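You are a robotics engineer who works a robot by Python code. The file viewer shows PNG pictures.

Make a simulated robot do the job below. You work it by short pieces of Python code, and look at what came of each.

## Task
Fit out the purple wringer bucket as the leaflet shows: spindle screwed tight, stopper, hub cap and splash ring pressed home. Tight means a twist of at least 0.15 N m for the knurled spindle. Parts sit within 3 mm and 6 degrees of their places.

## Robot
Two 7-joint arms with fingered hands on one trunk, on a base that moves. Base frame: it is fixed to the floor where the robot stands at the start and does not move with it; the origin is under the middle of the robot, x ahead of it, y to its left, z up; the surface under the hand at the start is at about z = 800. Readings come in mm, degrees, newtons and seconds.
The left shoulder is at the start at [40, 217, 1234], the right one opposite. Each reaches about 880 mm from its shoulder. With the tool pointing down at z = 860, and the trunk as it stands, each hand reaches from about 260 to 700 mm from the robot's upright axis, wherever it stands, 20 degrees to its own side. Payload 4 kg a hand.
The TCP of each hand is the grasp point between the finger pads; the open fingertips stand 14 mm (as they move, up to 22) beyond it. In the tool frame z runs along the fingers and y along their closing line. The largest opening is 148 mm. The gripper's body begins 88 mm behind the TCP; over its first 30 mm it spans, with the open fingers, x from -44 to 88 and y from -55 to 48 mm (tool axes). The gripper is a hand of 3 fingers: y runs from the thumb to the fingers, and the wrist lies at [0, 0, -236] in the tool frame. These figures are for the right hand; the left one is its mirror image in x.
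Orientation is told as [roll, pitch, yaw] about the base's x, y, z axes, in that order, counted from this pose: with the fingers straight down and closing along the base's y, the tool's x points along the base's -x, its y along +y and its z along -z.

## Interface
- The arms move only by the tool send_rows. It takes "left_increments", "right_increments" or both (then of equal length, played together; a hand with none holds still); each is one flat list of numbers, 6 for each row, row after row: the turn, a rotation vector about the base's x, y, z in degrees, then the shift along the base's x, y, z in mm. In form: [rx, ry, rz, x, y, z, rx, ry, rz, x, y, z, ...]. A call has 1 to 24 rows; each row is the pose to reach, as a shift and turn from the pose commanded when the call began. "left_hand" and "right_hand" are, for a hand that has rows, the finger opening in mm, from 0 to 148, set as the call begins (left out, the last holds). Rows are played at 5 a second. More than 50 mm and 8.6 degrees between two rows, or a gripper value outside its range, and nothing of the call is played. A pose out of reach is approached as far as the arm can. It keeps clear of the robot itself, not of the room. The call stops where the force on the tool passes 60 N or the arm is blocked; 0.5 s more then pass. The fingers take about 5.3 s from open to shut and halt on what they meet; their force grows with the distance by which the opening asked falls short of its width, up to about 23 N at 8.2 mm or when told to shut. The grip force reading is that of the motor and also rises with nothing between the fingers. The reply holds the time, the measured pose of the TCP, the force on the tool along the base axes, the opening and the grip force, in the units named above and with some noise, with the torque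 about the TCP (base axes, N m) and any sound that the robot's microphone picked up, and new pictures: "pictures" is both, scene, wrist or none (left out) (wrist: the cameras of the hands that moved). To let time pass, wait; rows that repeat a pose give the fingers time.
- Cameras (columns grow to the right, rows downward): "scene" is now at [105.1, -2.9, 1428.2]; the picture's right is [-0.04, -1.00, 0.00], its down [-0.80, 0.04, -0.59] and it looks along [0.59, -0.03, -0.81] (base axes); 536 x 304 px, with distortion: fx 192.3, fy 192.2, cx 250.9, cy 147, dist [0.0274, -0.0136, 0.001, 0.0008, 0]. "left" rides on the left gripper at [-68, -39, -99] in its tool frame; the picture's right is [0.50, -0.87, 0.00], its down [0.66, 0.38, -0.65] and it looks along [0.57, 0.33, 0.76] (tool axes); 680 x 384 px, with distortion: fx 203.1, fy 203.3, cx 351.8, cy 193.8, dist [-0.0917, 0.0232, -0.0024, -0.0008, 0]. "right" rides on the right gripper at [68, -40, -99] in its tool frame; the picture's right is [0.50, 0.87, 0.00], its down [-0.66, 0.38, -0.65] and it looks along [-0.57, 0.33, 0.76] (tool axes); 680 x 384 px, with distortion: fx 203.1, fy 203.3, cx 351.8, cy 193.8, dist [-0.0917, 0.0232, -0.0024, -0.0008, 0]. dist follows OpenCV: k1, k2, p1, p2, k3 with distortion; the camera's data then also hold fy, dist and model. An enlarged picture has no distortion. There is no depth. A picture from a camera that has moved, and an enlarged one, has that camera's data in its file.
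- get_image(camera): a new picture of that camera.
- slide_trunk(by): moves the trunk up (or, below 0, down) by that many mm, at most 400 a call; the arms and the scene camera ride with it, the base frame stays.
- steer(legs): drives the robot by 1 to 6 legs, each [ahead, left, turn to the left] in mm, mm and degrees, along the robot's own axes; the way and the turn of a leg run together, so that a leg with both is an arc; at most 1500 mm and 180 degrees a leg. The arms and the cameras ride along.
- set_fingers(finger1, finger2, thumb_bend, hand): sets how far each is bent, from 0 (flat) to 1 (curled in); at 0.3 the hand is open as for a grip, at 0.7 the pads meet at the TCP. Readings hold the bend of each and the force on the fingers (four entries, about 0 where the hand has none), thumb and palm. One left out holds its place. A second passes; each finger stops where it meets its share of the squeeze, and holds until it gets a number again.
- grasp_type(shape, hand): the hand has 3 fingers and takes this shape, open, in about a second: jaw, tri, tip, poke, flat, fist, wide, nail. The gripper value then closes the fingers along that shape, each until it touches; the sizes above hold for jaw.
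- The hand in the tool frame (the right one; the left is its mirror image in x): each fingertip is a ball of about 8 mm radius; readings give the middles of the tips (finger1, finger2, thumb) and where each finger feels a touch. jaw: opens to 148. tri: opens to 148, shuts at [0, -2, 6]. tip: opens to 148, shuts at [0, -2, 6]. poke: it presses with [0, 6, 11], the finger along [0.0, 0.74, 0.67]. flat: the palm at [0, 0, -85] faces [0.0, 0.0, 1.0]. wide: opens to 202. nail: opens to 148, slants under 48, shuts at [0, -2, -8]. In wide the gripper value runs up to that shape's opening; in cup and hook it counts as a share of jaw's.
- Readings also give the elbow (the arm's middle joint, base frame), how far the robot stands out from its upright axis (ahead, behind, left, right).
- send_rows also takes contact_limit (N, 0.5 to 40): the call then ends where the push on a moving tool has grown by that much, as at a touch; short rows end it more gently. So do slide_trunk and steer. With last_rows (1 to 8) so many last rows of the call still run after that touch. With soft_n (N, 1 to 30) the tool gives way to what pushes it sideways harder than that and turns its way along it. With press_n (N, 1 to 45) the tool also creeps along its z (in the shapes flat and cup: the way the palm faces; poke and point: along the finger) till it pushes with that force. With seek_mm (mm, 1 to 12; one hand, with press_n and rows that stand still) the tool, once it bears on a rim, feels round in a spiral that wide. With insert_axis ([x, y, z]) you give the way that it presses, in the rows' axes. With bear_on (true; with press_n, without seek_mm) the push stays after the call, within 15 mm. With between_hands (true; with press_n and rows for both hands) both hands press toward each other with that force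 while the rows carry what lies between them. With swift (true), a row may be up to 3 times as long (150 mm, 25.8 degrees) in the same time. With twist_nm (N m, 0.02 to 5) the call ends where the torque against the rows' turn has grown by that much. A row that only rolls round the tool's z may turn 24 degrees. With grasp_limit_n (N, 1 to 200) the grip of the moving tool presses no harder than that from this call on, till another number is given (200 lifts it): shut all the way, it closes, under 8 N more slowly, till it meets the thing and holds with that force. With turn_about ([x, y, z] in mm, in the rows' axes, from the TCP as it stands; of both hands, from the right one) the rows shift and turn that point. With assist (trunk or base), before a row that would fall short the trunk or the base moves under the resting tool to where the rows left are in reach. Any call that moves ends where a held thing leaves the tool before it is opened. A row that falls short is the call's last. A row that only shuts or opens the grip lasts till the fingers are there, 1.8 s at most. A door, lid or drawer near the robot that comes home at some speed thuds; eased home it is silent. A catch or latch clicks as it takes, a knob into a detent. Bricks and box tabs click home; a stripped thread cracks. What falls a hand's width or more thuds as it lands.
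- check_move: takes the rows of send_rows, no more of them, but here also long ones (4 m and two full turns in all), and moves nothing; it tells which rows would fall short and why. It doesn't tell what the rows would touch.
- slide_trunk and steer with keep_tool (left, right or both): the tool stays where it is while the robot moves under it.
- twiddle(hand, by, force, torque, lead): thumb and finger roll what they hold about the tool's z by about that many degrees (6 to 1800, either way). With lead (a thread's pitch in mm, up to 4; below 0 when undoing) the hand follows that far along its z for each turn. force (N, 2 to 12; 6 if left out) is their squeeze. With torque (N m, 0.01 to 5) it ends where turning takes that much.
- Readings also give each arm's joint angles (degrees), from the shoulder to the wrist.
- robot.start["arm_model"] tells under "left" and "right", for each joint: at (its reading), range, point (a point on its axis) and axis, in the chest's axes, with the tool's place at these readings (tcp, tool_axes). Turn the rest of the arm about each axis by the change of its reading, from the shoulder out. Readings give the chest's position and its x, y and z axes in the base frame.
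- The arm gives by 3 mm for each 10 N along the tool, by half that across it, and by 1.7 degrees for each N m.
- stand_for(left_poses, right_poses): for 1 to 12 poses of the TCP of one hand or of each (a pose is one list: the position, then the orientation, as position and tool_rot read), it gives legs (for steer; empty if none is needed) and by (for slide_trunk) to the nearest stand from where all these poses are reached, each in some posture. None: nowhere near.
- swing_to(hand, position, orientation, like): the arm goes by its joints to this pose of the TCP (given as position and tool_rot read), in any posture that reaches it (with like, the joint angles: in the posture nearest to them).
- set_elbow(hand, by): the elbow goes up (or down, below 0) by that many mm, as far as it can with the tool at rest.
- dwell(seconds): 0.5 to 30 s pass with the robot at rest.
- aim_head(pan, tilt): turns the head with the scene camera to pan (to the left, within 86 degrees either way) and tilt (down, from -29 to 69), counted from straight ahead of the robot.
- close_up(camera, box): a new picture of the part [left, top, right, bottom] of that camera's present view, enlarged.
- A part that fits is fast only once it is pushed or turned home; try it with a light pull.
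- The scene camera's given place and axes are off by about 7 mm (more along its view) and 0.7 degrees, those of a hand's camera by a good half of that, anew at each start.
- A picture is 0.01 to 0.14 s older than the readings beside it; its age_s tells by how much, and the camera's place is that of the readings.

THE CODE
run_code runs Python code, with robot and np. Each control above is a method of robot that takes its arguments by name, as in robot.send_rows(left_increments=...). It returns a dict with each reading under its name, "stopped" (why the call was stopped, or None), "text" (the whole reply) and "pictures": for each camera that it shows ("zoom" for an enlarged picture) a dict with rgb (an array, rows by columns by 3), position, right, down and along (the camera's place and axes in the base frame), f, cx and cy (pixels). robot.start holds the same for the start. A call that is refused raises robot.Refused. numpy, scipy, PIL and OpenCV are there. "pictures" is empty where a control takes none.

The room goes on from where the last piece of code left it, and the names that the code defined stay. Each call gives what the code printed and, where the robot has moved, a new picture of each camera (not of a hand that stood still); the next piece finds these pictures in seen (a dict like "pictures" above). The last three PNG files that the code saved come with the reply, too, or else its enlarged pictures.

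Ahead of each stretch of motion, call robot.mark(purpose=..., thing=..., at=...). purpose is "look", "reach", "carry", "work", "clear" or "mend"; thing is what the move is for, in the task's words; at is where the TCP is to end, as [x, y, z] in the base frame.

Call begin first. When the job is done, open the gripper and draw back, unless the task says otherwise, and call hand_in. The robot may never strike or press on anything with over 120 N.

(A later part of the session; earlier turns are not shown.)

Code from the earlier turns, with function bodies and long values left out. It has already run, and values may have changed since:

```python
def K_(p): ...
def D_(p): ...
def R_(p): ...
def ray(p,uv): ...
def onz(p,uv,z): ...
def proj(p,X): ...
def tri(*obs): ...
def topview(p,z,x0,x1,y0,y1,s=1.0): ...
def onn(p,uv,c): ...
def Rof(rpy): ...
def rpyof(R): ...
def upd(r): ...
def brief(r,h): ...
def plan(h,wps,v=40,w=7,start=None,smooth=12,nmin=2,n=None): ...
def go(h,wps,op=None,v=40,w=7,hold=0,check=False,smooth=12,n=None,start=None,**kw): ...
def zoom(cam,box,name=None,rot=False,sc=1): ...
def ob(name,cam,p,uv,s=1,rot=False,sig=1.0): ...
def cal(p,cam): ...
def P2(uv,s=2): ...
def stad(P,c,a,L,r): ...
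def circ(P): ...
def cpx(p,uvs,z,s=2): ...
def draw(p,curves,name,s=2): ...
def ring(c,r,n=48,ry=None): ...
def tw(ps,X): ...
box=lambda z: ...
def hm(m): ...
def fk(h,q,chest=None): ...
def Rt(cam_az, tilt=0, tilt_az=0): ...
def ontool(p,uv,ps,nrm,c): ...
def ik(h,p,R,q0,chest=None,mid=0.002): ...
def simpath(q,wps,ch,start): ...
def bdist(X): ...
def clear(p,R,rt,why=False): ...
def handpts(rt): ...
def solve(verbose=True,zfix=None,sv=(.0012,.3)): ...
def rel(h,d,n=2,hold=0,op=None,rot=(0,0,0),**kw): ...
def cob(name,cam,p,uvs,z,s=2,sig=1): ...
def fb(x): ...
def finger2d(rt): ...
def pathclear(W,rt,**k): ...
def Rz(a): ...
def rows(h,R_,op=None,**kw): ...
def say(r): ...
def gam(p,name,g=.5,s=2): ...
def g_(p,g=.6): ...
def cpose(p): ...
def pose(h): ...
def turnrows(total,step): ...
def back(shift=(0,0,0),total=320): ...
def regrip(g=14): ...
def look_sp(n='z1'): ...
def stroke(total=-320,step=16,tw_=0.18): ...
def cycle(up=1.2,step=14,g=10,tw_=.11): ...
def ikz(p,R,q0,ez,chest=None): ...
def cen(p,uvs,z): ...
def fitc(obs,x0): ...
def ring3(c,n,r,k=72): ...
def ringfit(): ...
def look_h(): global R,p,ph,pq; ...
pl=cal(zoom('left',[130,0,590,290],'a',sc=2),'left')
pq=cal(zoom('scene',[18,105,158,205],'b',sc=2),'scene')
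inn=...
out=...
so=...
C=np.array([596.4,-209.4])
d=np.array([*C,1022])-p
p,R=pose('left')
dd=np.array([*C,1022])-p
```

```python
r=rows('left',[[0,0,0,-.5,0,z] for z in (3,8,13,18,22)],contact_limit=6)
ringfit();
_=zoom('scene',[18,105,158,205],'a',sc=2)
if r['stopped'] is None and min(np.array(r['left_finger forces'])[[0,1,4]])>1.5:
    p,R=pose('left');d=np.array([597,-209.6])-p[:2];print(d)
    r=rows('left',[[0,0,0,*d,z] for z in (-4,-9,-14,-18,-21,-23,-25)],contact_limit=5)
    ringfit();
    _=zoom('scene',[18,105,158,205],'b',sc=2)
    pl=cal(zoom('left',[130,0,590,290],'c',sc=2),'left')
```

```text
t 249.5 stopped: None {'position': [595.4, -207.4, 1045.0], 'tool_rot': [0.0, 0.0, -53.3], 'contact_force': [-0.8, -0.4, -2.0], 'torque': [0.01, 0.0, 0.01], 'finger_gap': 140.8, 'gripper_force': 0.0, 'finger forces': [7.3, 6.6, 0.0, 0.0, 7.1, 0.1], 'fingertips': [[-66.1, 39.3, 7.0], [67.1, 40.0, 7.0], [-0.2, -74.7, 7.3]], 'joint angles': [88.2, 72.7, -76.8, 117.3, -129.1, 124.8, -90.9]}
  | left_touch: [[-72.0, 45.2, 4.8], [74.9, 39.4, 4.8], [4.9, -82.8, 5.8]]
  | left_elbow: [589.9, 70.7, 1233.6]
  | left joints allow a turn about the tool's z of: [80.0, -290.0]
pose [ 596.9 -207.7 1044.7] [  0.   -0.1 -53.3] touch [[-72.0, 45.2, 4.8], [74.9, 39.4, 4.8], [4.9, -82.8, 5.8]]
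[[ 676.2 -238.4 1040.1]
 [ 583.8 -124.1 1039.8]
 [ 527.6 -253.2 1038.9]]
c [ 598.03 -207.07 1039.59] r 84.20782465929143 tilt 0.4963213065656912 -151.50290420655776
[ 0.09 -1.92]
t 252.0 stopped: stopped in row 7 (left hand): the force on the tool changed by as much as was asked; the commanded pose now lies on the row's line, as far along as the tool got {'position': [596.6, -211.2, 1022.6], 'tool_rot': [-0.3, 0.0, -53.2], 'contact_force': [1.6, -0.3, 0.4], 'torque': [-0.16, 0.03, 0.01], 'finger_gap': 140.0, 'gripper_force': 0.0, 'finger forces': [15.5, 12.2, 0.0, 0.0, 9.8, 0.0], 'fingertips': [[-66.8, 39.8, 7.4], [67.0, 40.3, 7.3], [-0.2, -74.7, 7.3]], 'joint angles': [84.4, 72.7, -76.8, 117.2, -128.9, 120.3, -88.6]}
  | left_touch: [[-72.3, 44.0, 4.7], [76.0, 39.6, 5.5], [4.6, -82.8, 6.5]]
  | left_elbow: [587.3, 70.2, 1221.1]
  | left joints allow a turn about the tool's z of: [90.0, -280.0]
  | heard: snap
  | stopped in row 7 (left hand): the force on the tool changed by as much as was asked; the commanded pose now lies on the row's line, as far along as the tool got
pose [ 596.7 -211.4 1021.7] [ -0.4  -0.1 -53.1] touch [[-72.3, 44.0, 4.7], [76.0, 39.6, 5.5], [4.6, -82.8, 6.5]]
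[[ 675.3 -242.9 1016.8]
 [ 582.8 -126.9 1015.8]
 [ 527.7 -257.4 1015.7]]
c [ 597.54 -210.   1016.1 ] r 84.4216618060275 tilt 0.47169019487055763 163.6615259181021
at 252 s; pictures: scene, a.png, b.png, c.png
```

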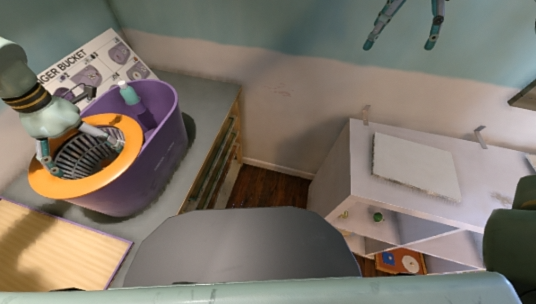

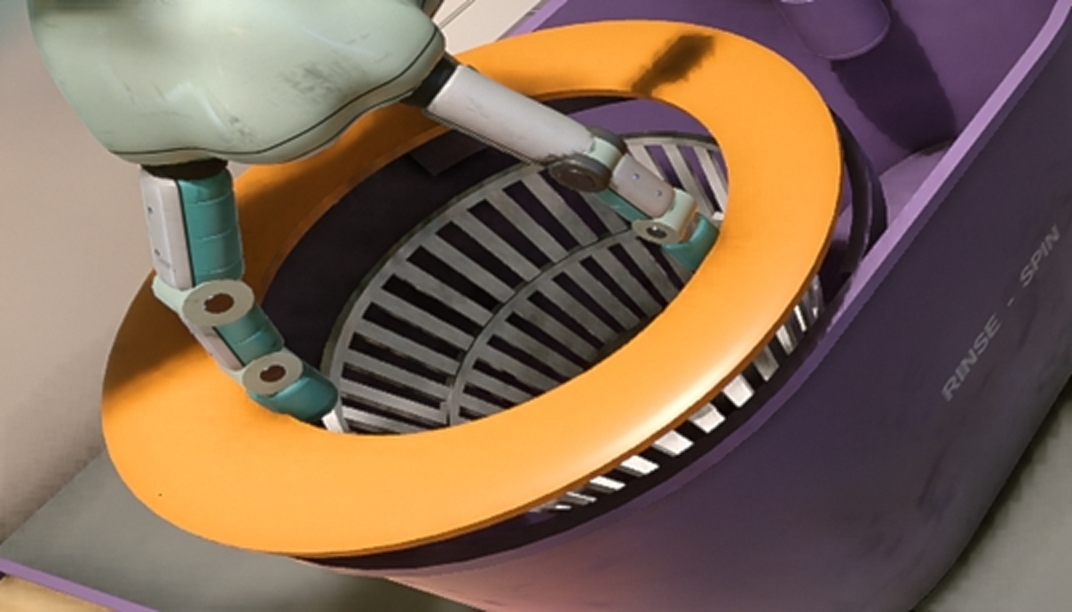

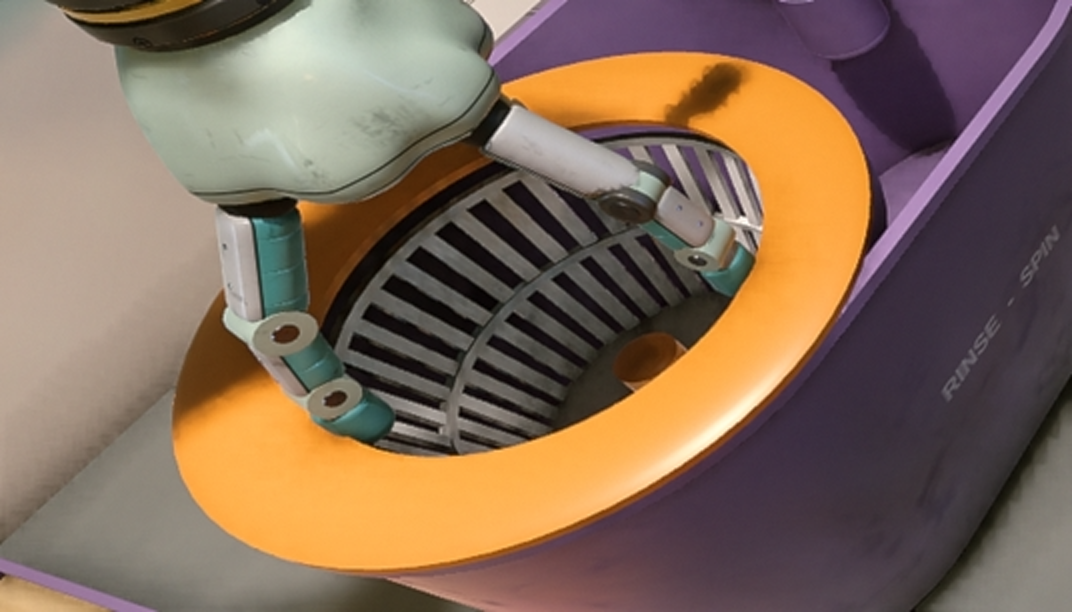

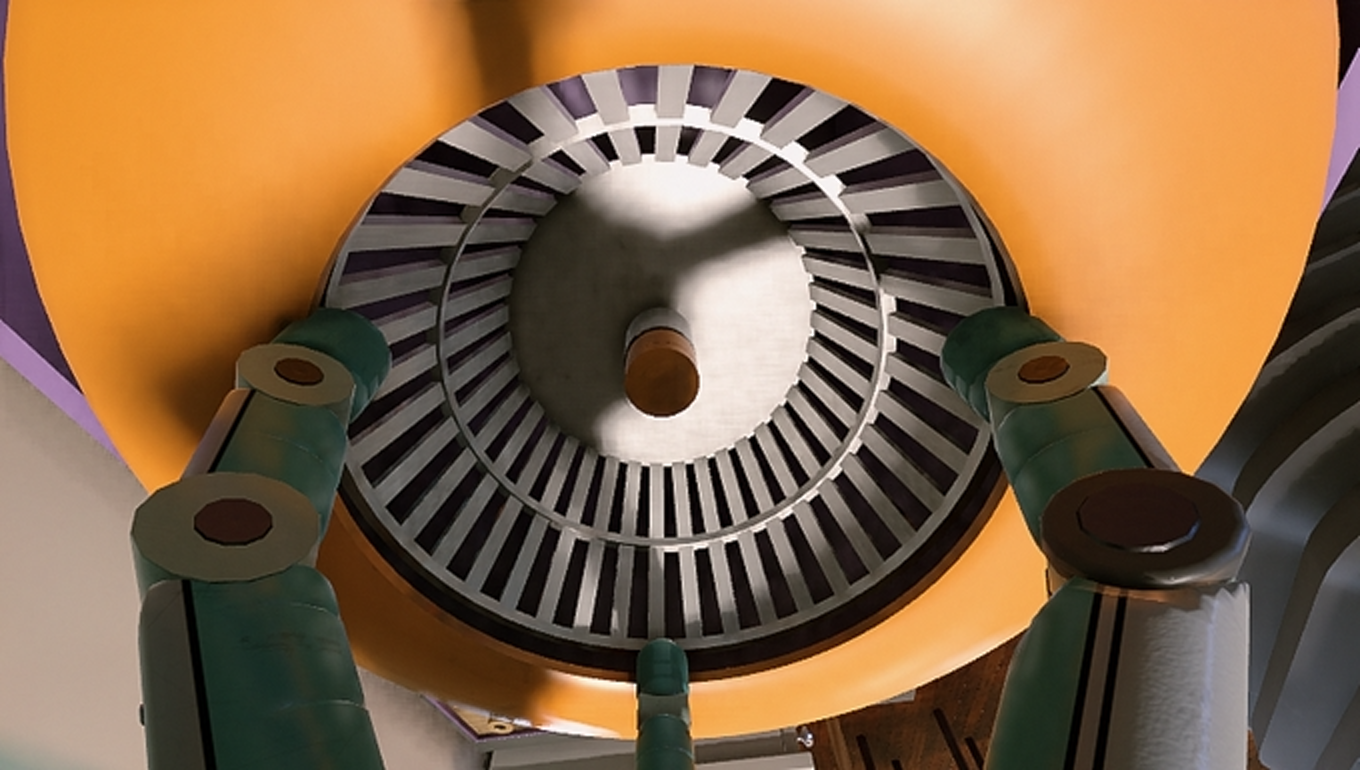

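```python
robot.mark(purpose='work',thing='splash ring',at=[597,-210.5,1023])
r=rows('left',[[0,0,0,0,0,z] for z in (1,1.7,1.7)])
robot.mark(purpose='clear',thing='splash ring',at=[597,-210.5,1022])
r=rows('left',[[0,0,0,0,0,-1.7]]*2,op=124)
p,R=pose('left');print(p)
pl=cal(zoom('left',[130,0,590,290],'a',sc=2),'left')
pq=cal(zoom('scene',[18,105,158,205],'b',sc=2),'scene')
```

```text
t 252.8 stopped: None {'position': [596.7, -211.1, 1022.7], 'tool_rot': [-0.3, 0.0, -53.2], 'contact_force': [1.5, -1.9, -1.6], 'torque': [-0.14, -0.01, 0.08], 'finger_gap': 140.8, 'gripper_force': 0.2, 'finger forces': [16.2, 14.7, 0.0, 0.0, 8.3, 0.0], 'fingertips': [[-66.8, 39.8, 7.4], [67.0, 40.3, 7.3], [-0.2, -74.7, 7.3]], 'joint angles': [84.4, 72.8, -76.8, 117.3, -128.9, 120.3, -88.6]}
  | left_touch: [[-72.5, 42.6, 4.8], [74.9, 39.6, 5.6], [5.0, -83.0, 5.5]]
  | left_elbow: [589.5, 73.9, 1223.1]
  | left joints allow a turn about the tool's z of: [90.0, -290.0]
t 253.8 stopped: None {'position': [596.8, -209.6, 1019.7], 'tool_rot': [-0.3, 0.1, -53.3], 'contact_force': [0.2, 0.4, -0.3], 'torque': [0.03, 0.02, -0.01], 'finger_gap': 121.2, 'gripper_force': 0.1, 'finger forces': [0.0, 0.0, 0.0, 0.0, 0.0, 0.1], 'fingertips': [[-51.6, 29.0, 7.9], [49.7, 29.1, 8.3], [0.3, -62.3, 7.1]], 'joint angles': [84.2, 72.8, -76.9, 117.2, -128.9, 120.1, -88.7]}
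  | left_elbow: [590.3, 71.7, 1222.3]
  | left joints allow a turn about the tool's z of: [90.0, -290.0]
[ 597.23 -209.32 1020.59]
at 254 s; pictures: scene, left, a.png, b.png
```

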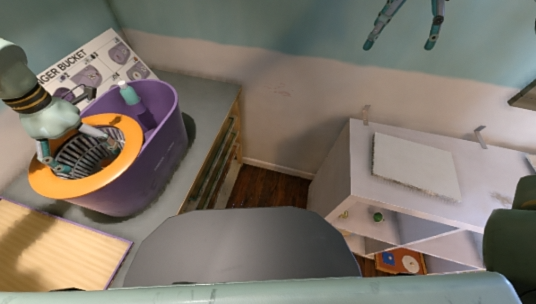

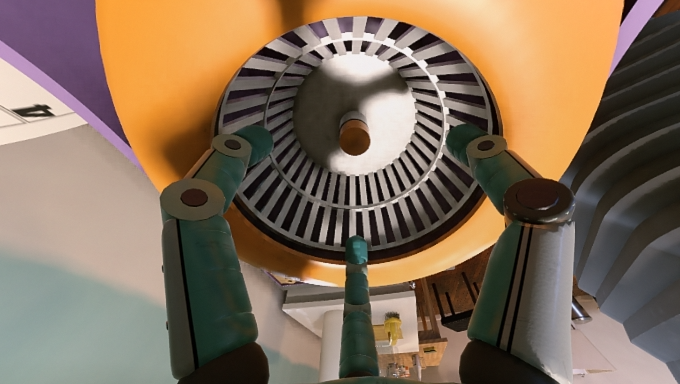

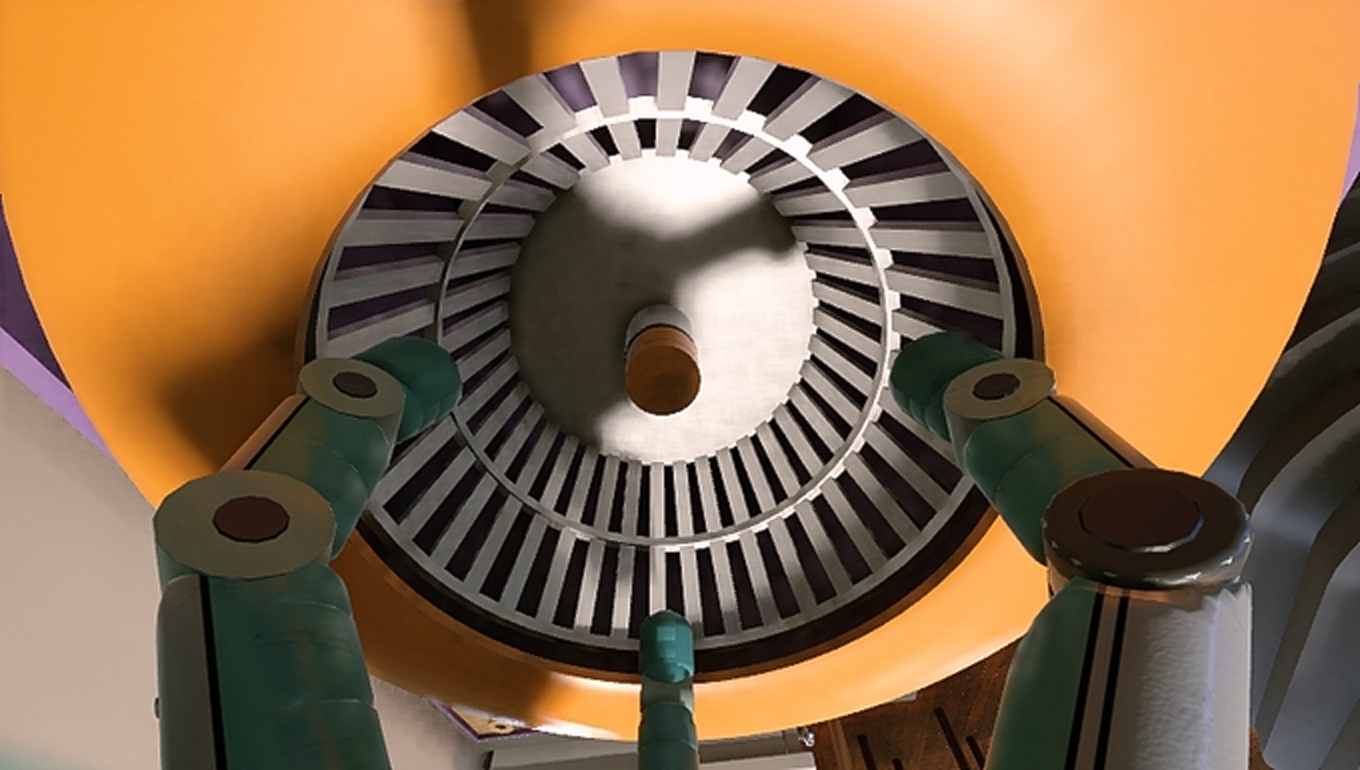

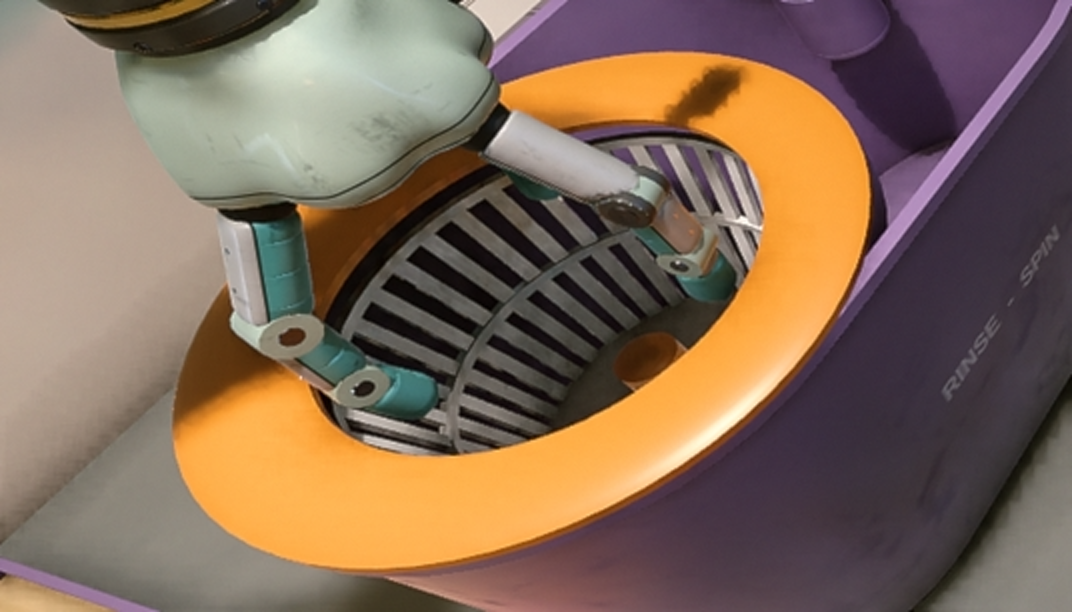

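```python
robot.mark(purpose='work',thing='splash ring',at=[597,-209.5,1023])
r=rows('left',[[0,0,0,0,0,1]]*2,op=143)
p0,_=pose('left');print(p0)
tot=0
if min(np.array(r['left_finger forces'])[[0,1,4]])>1.5:
    r=rows('left',[[0,0,0,0,0,z] for z in (1.2,2.2,2.2,2.2)]);tot=2.2
    f=-(r['left_mean force'][2]+r['left_contact_force'][2])/2
    if f<3.8:
        e=min(1.5,(5.2-f)/2.7);tot+=e
        r=rows('left',[[0,0,0,0,0,e]]*3)
    print(pose('left')[0]-p0)
    robot.mark(purpose='clear',thing='splash ring',at=[597,-209.5,1022])
    r=rows('left',[[0,0,0,0,0,-tot*.7]]*2,op=124)
pq=cal(zoom('scene',[18,105,158,205],'b',sc=2),'scene')
```

```text
t 255.5 stopped: None {'position': [596.3, -209.3, 1022.4], 'tool_rot': [-0.3, -0.1, -53.4], 'contact_force': [1.7, 2.1, -1.2], 'torque': [-0.2, 0.04, -0.06], 'finger_gap': 139.5, 'gripper_force': 0.1, 'finger forces': [3.4, 5.9, 0.1, 0.0, 7.3, 0.1], 'fingertips': [[-66.7, 38.2, 7.2], [66.2, 36.7, 6.4], [-0.5, -76.9, 5.4]], 'joint angles': [84.4, 72.9, -76.8, 117.4, -129.0, 120.2, -88.7]}
  | left_touch: [[-70.7, 46.3, 4.8], [74.2, 40.0, 5.3], [5.4, -85.0, 5.2]]
  | left_elbow: [590.4, 71.7, 1221.2]
  | left joints allow a turn about the tool's z of: [90.0, -290.0]
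[ 597.05 -209.78 1021.75]
t 257.0 stopped: None {'position': [595.9, -209.7, 1022.9], 'tool_rot': [-0.5, -0.5, -53.5], 'contact_force': [-1.6, 0.2, -7.9], 'torque': [-0.56, 0.07, -0.04], 'finger_gap': 141.4, 'gripper_force': 0.0, 'finger forces': [6.4, 10.6, 0.0, 0.0, 6.8, 0.0], 'fingertips': [[-66.5, 38.4, 7.1], [66.1, 39.7, 6.8], [-0.4, -75.8, 7.3]], 'joint angles': [84.2, 73.1, -76.5, 117.5, -128.6, 119.8, -88.6]}
  | left_mean force: [-1.29, 0.22, -7.57]
  | left_touch: [[-72.0, 46.1, 4.7], [74.1, 40.3, 4.7], [5.4, -83.6, 6.1]]
  | left_elbow: [589.2, 74.5, 1222.3]
  | left joints allow a turn about the tool's z of: [90.0, -290.0]
[-0.45  0.56 -0.38]
t 258.1 stopped: None {'position': [596.4, -209.1, 1022.2], 'tool_rot': [0.1, 0.1, -53.4], 'contact_force': [-0.1, -0.3, 0.1], 'torque': [0.01, -0.01, 0.0], 'finger_gap': 121.1, 'gripper_force': 0.0, 'finger forces': [0.0, 0.1, 0.1, 0.1, 0.1, 0.0], 'fingertips': [[-52.2, 29.8, 7.6], [52.3, 29.9, 8.3], [-0.3, -66.8, 7.7]], 'joint angles': [84.7, 72.6, -77.1, 117.3, -129.3, 120.8, -88.9]}
  | left_elbow: [587.7, 69.1, 1221.3]
  | left joints allow a turn about the tool's z of: [90.0, -290.0]
at 258 s; pictures: scene, b.png
```

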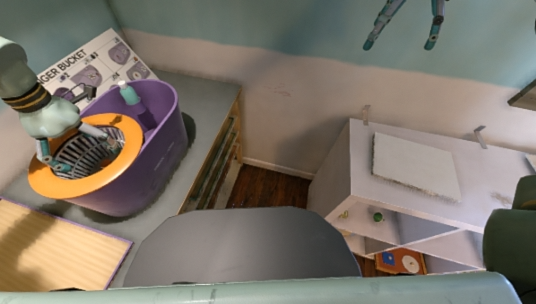

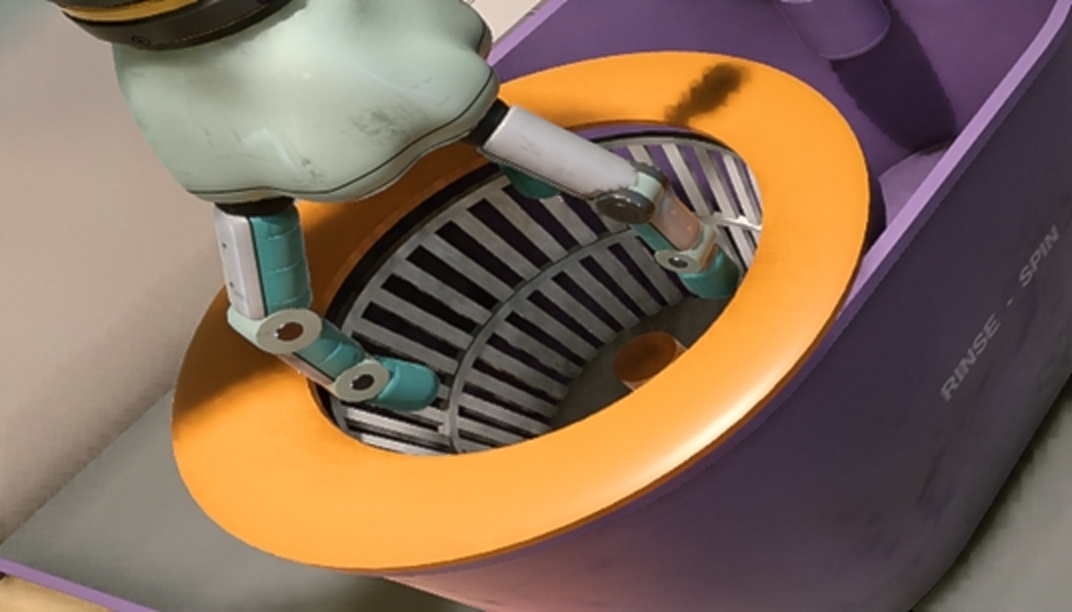

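```python
robot.mark(purpose='clear',thing='splash ring',at=[510,-260,1190])
p,R=pose('left')
W=[([p[0],p[1],1085],None),([510,-260,1190],None)]
go('left',W,check=True,v=30,smooth=15)
r=go('left',W,v=30,smooth=15);say(r)
pq=cal(zoom('scene',[15,70,205,220]),'scene')
draw(pq,[ring([*C,1019],84),ring([*C,1019],127),ring([*C,953],13),ring([734,-401,1045],11.3)],'a')
pl=cal(zoom('left',[130,0,430,200],'b',sc=2),'left')
```

```text
every row is in reach
left fingertips at the last pose, as now bent (base frame): [[563.0, -282.0, 1181.0], [501.0, -199.0, 1181.0], [455.0, -298.0, 1181.0]]
t 260.4 stopped: None {'position': [507.6, -259.5, 1190.8], 'tool_rot': [0.2, 0.1, -53.4], 'contact_force': [-0.4, 0.6, -0.4], 'torque': [-0.02, 0.01, -0.01], 'finger_gap': 121.3, 'gripper_force': 0.1, 'finger forces': [0.1, 0.0, 0.0, 0.1, 0.0, 0.0], 'fingertips': [[-60.4, 35.0, 5.5], [60.1, 35.1, 6.1], [0.1, -70.0, 5.8]], 'joint angles': [110.6, 56.6, -76.4, 116.6, -123.0, 145.5, -84.2]}
  | left_elbow: [595.9, -18.1, 1312.7]
  | left joints allow a turn about the tool's z of: [90.0, -270.0]
at 260 s; pictures: scene, left, a.png, b.png
```

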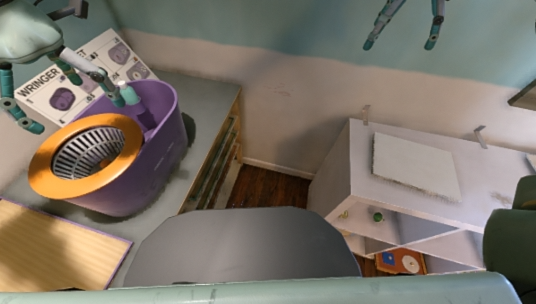

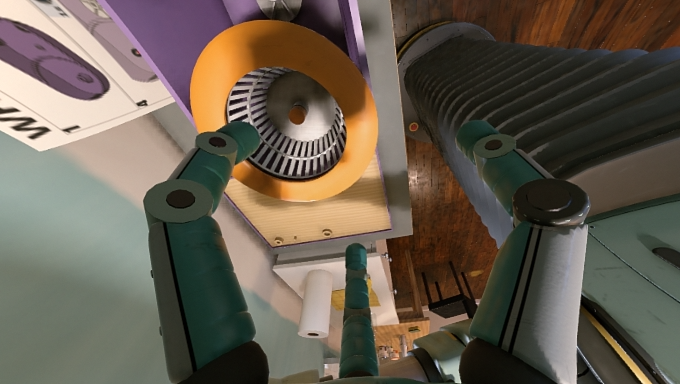

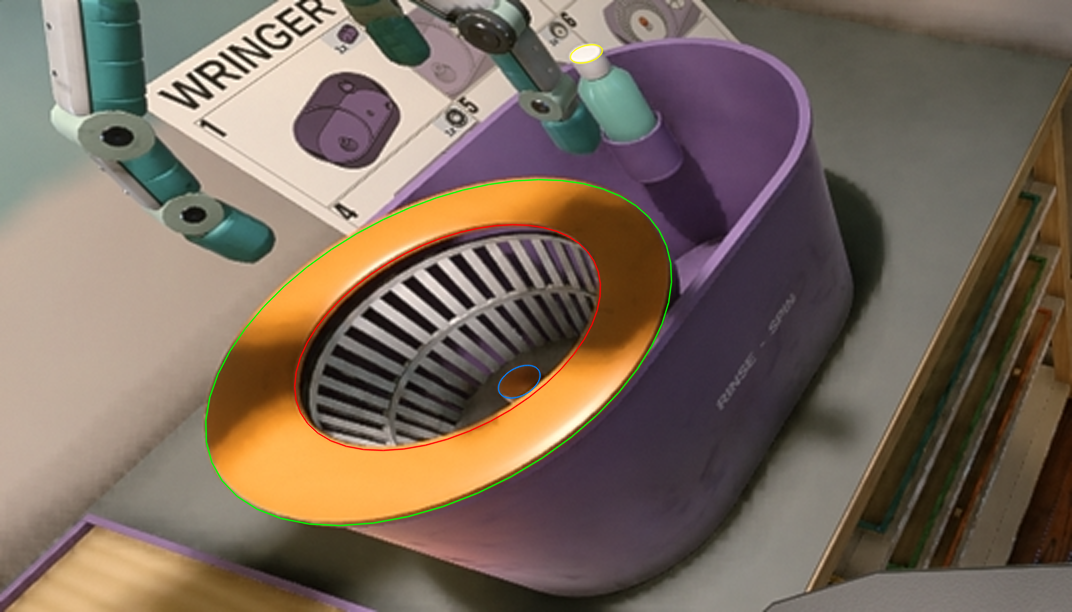

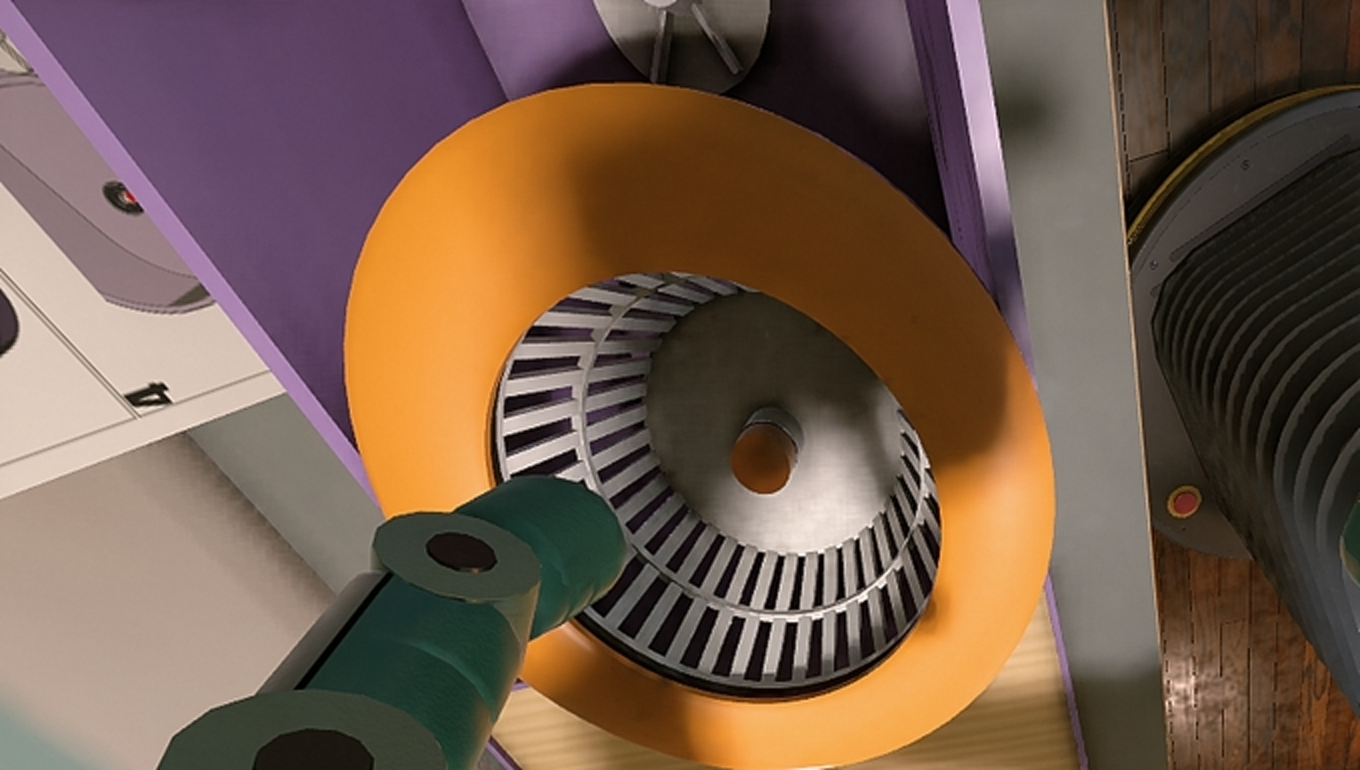

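Request:
hand_in()

```text
Handed in.
```

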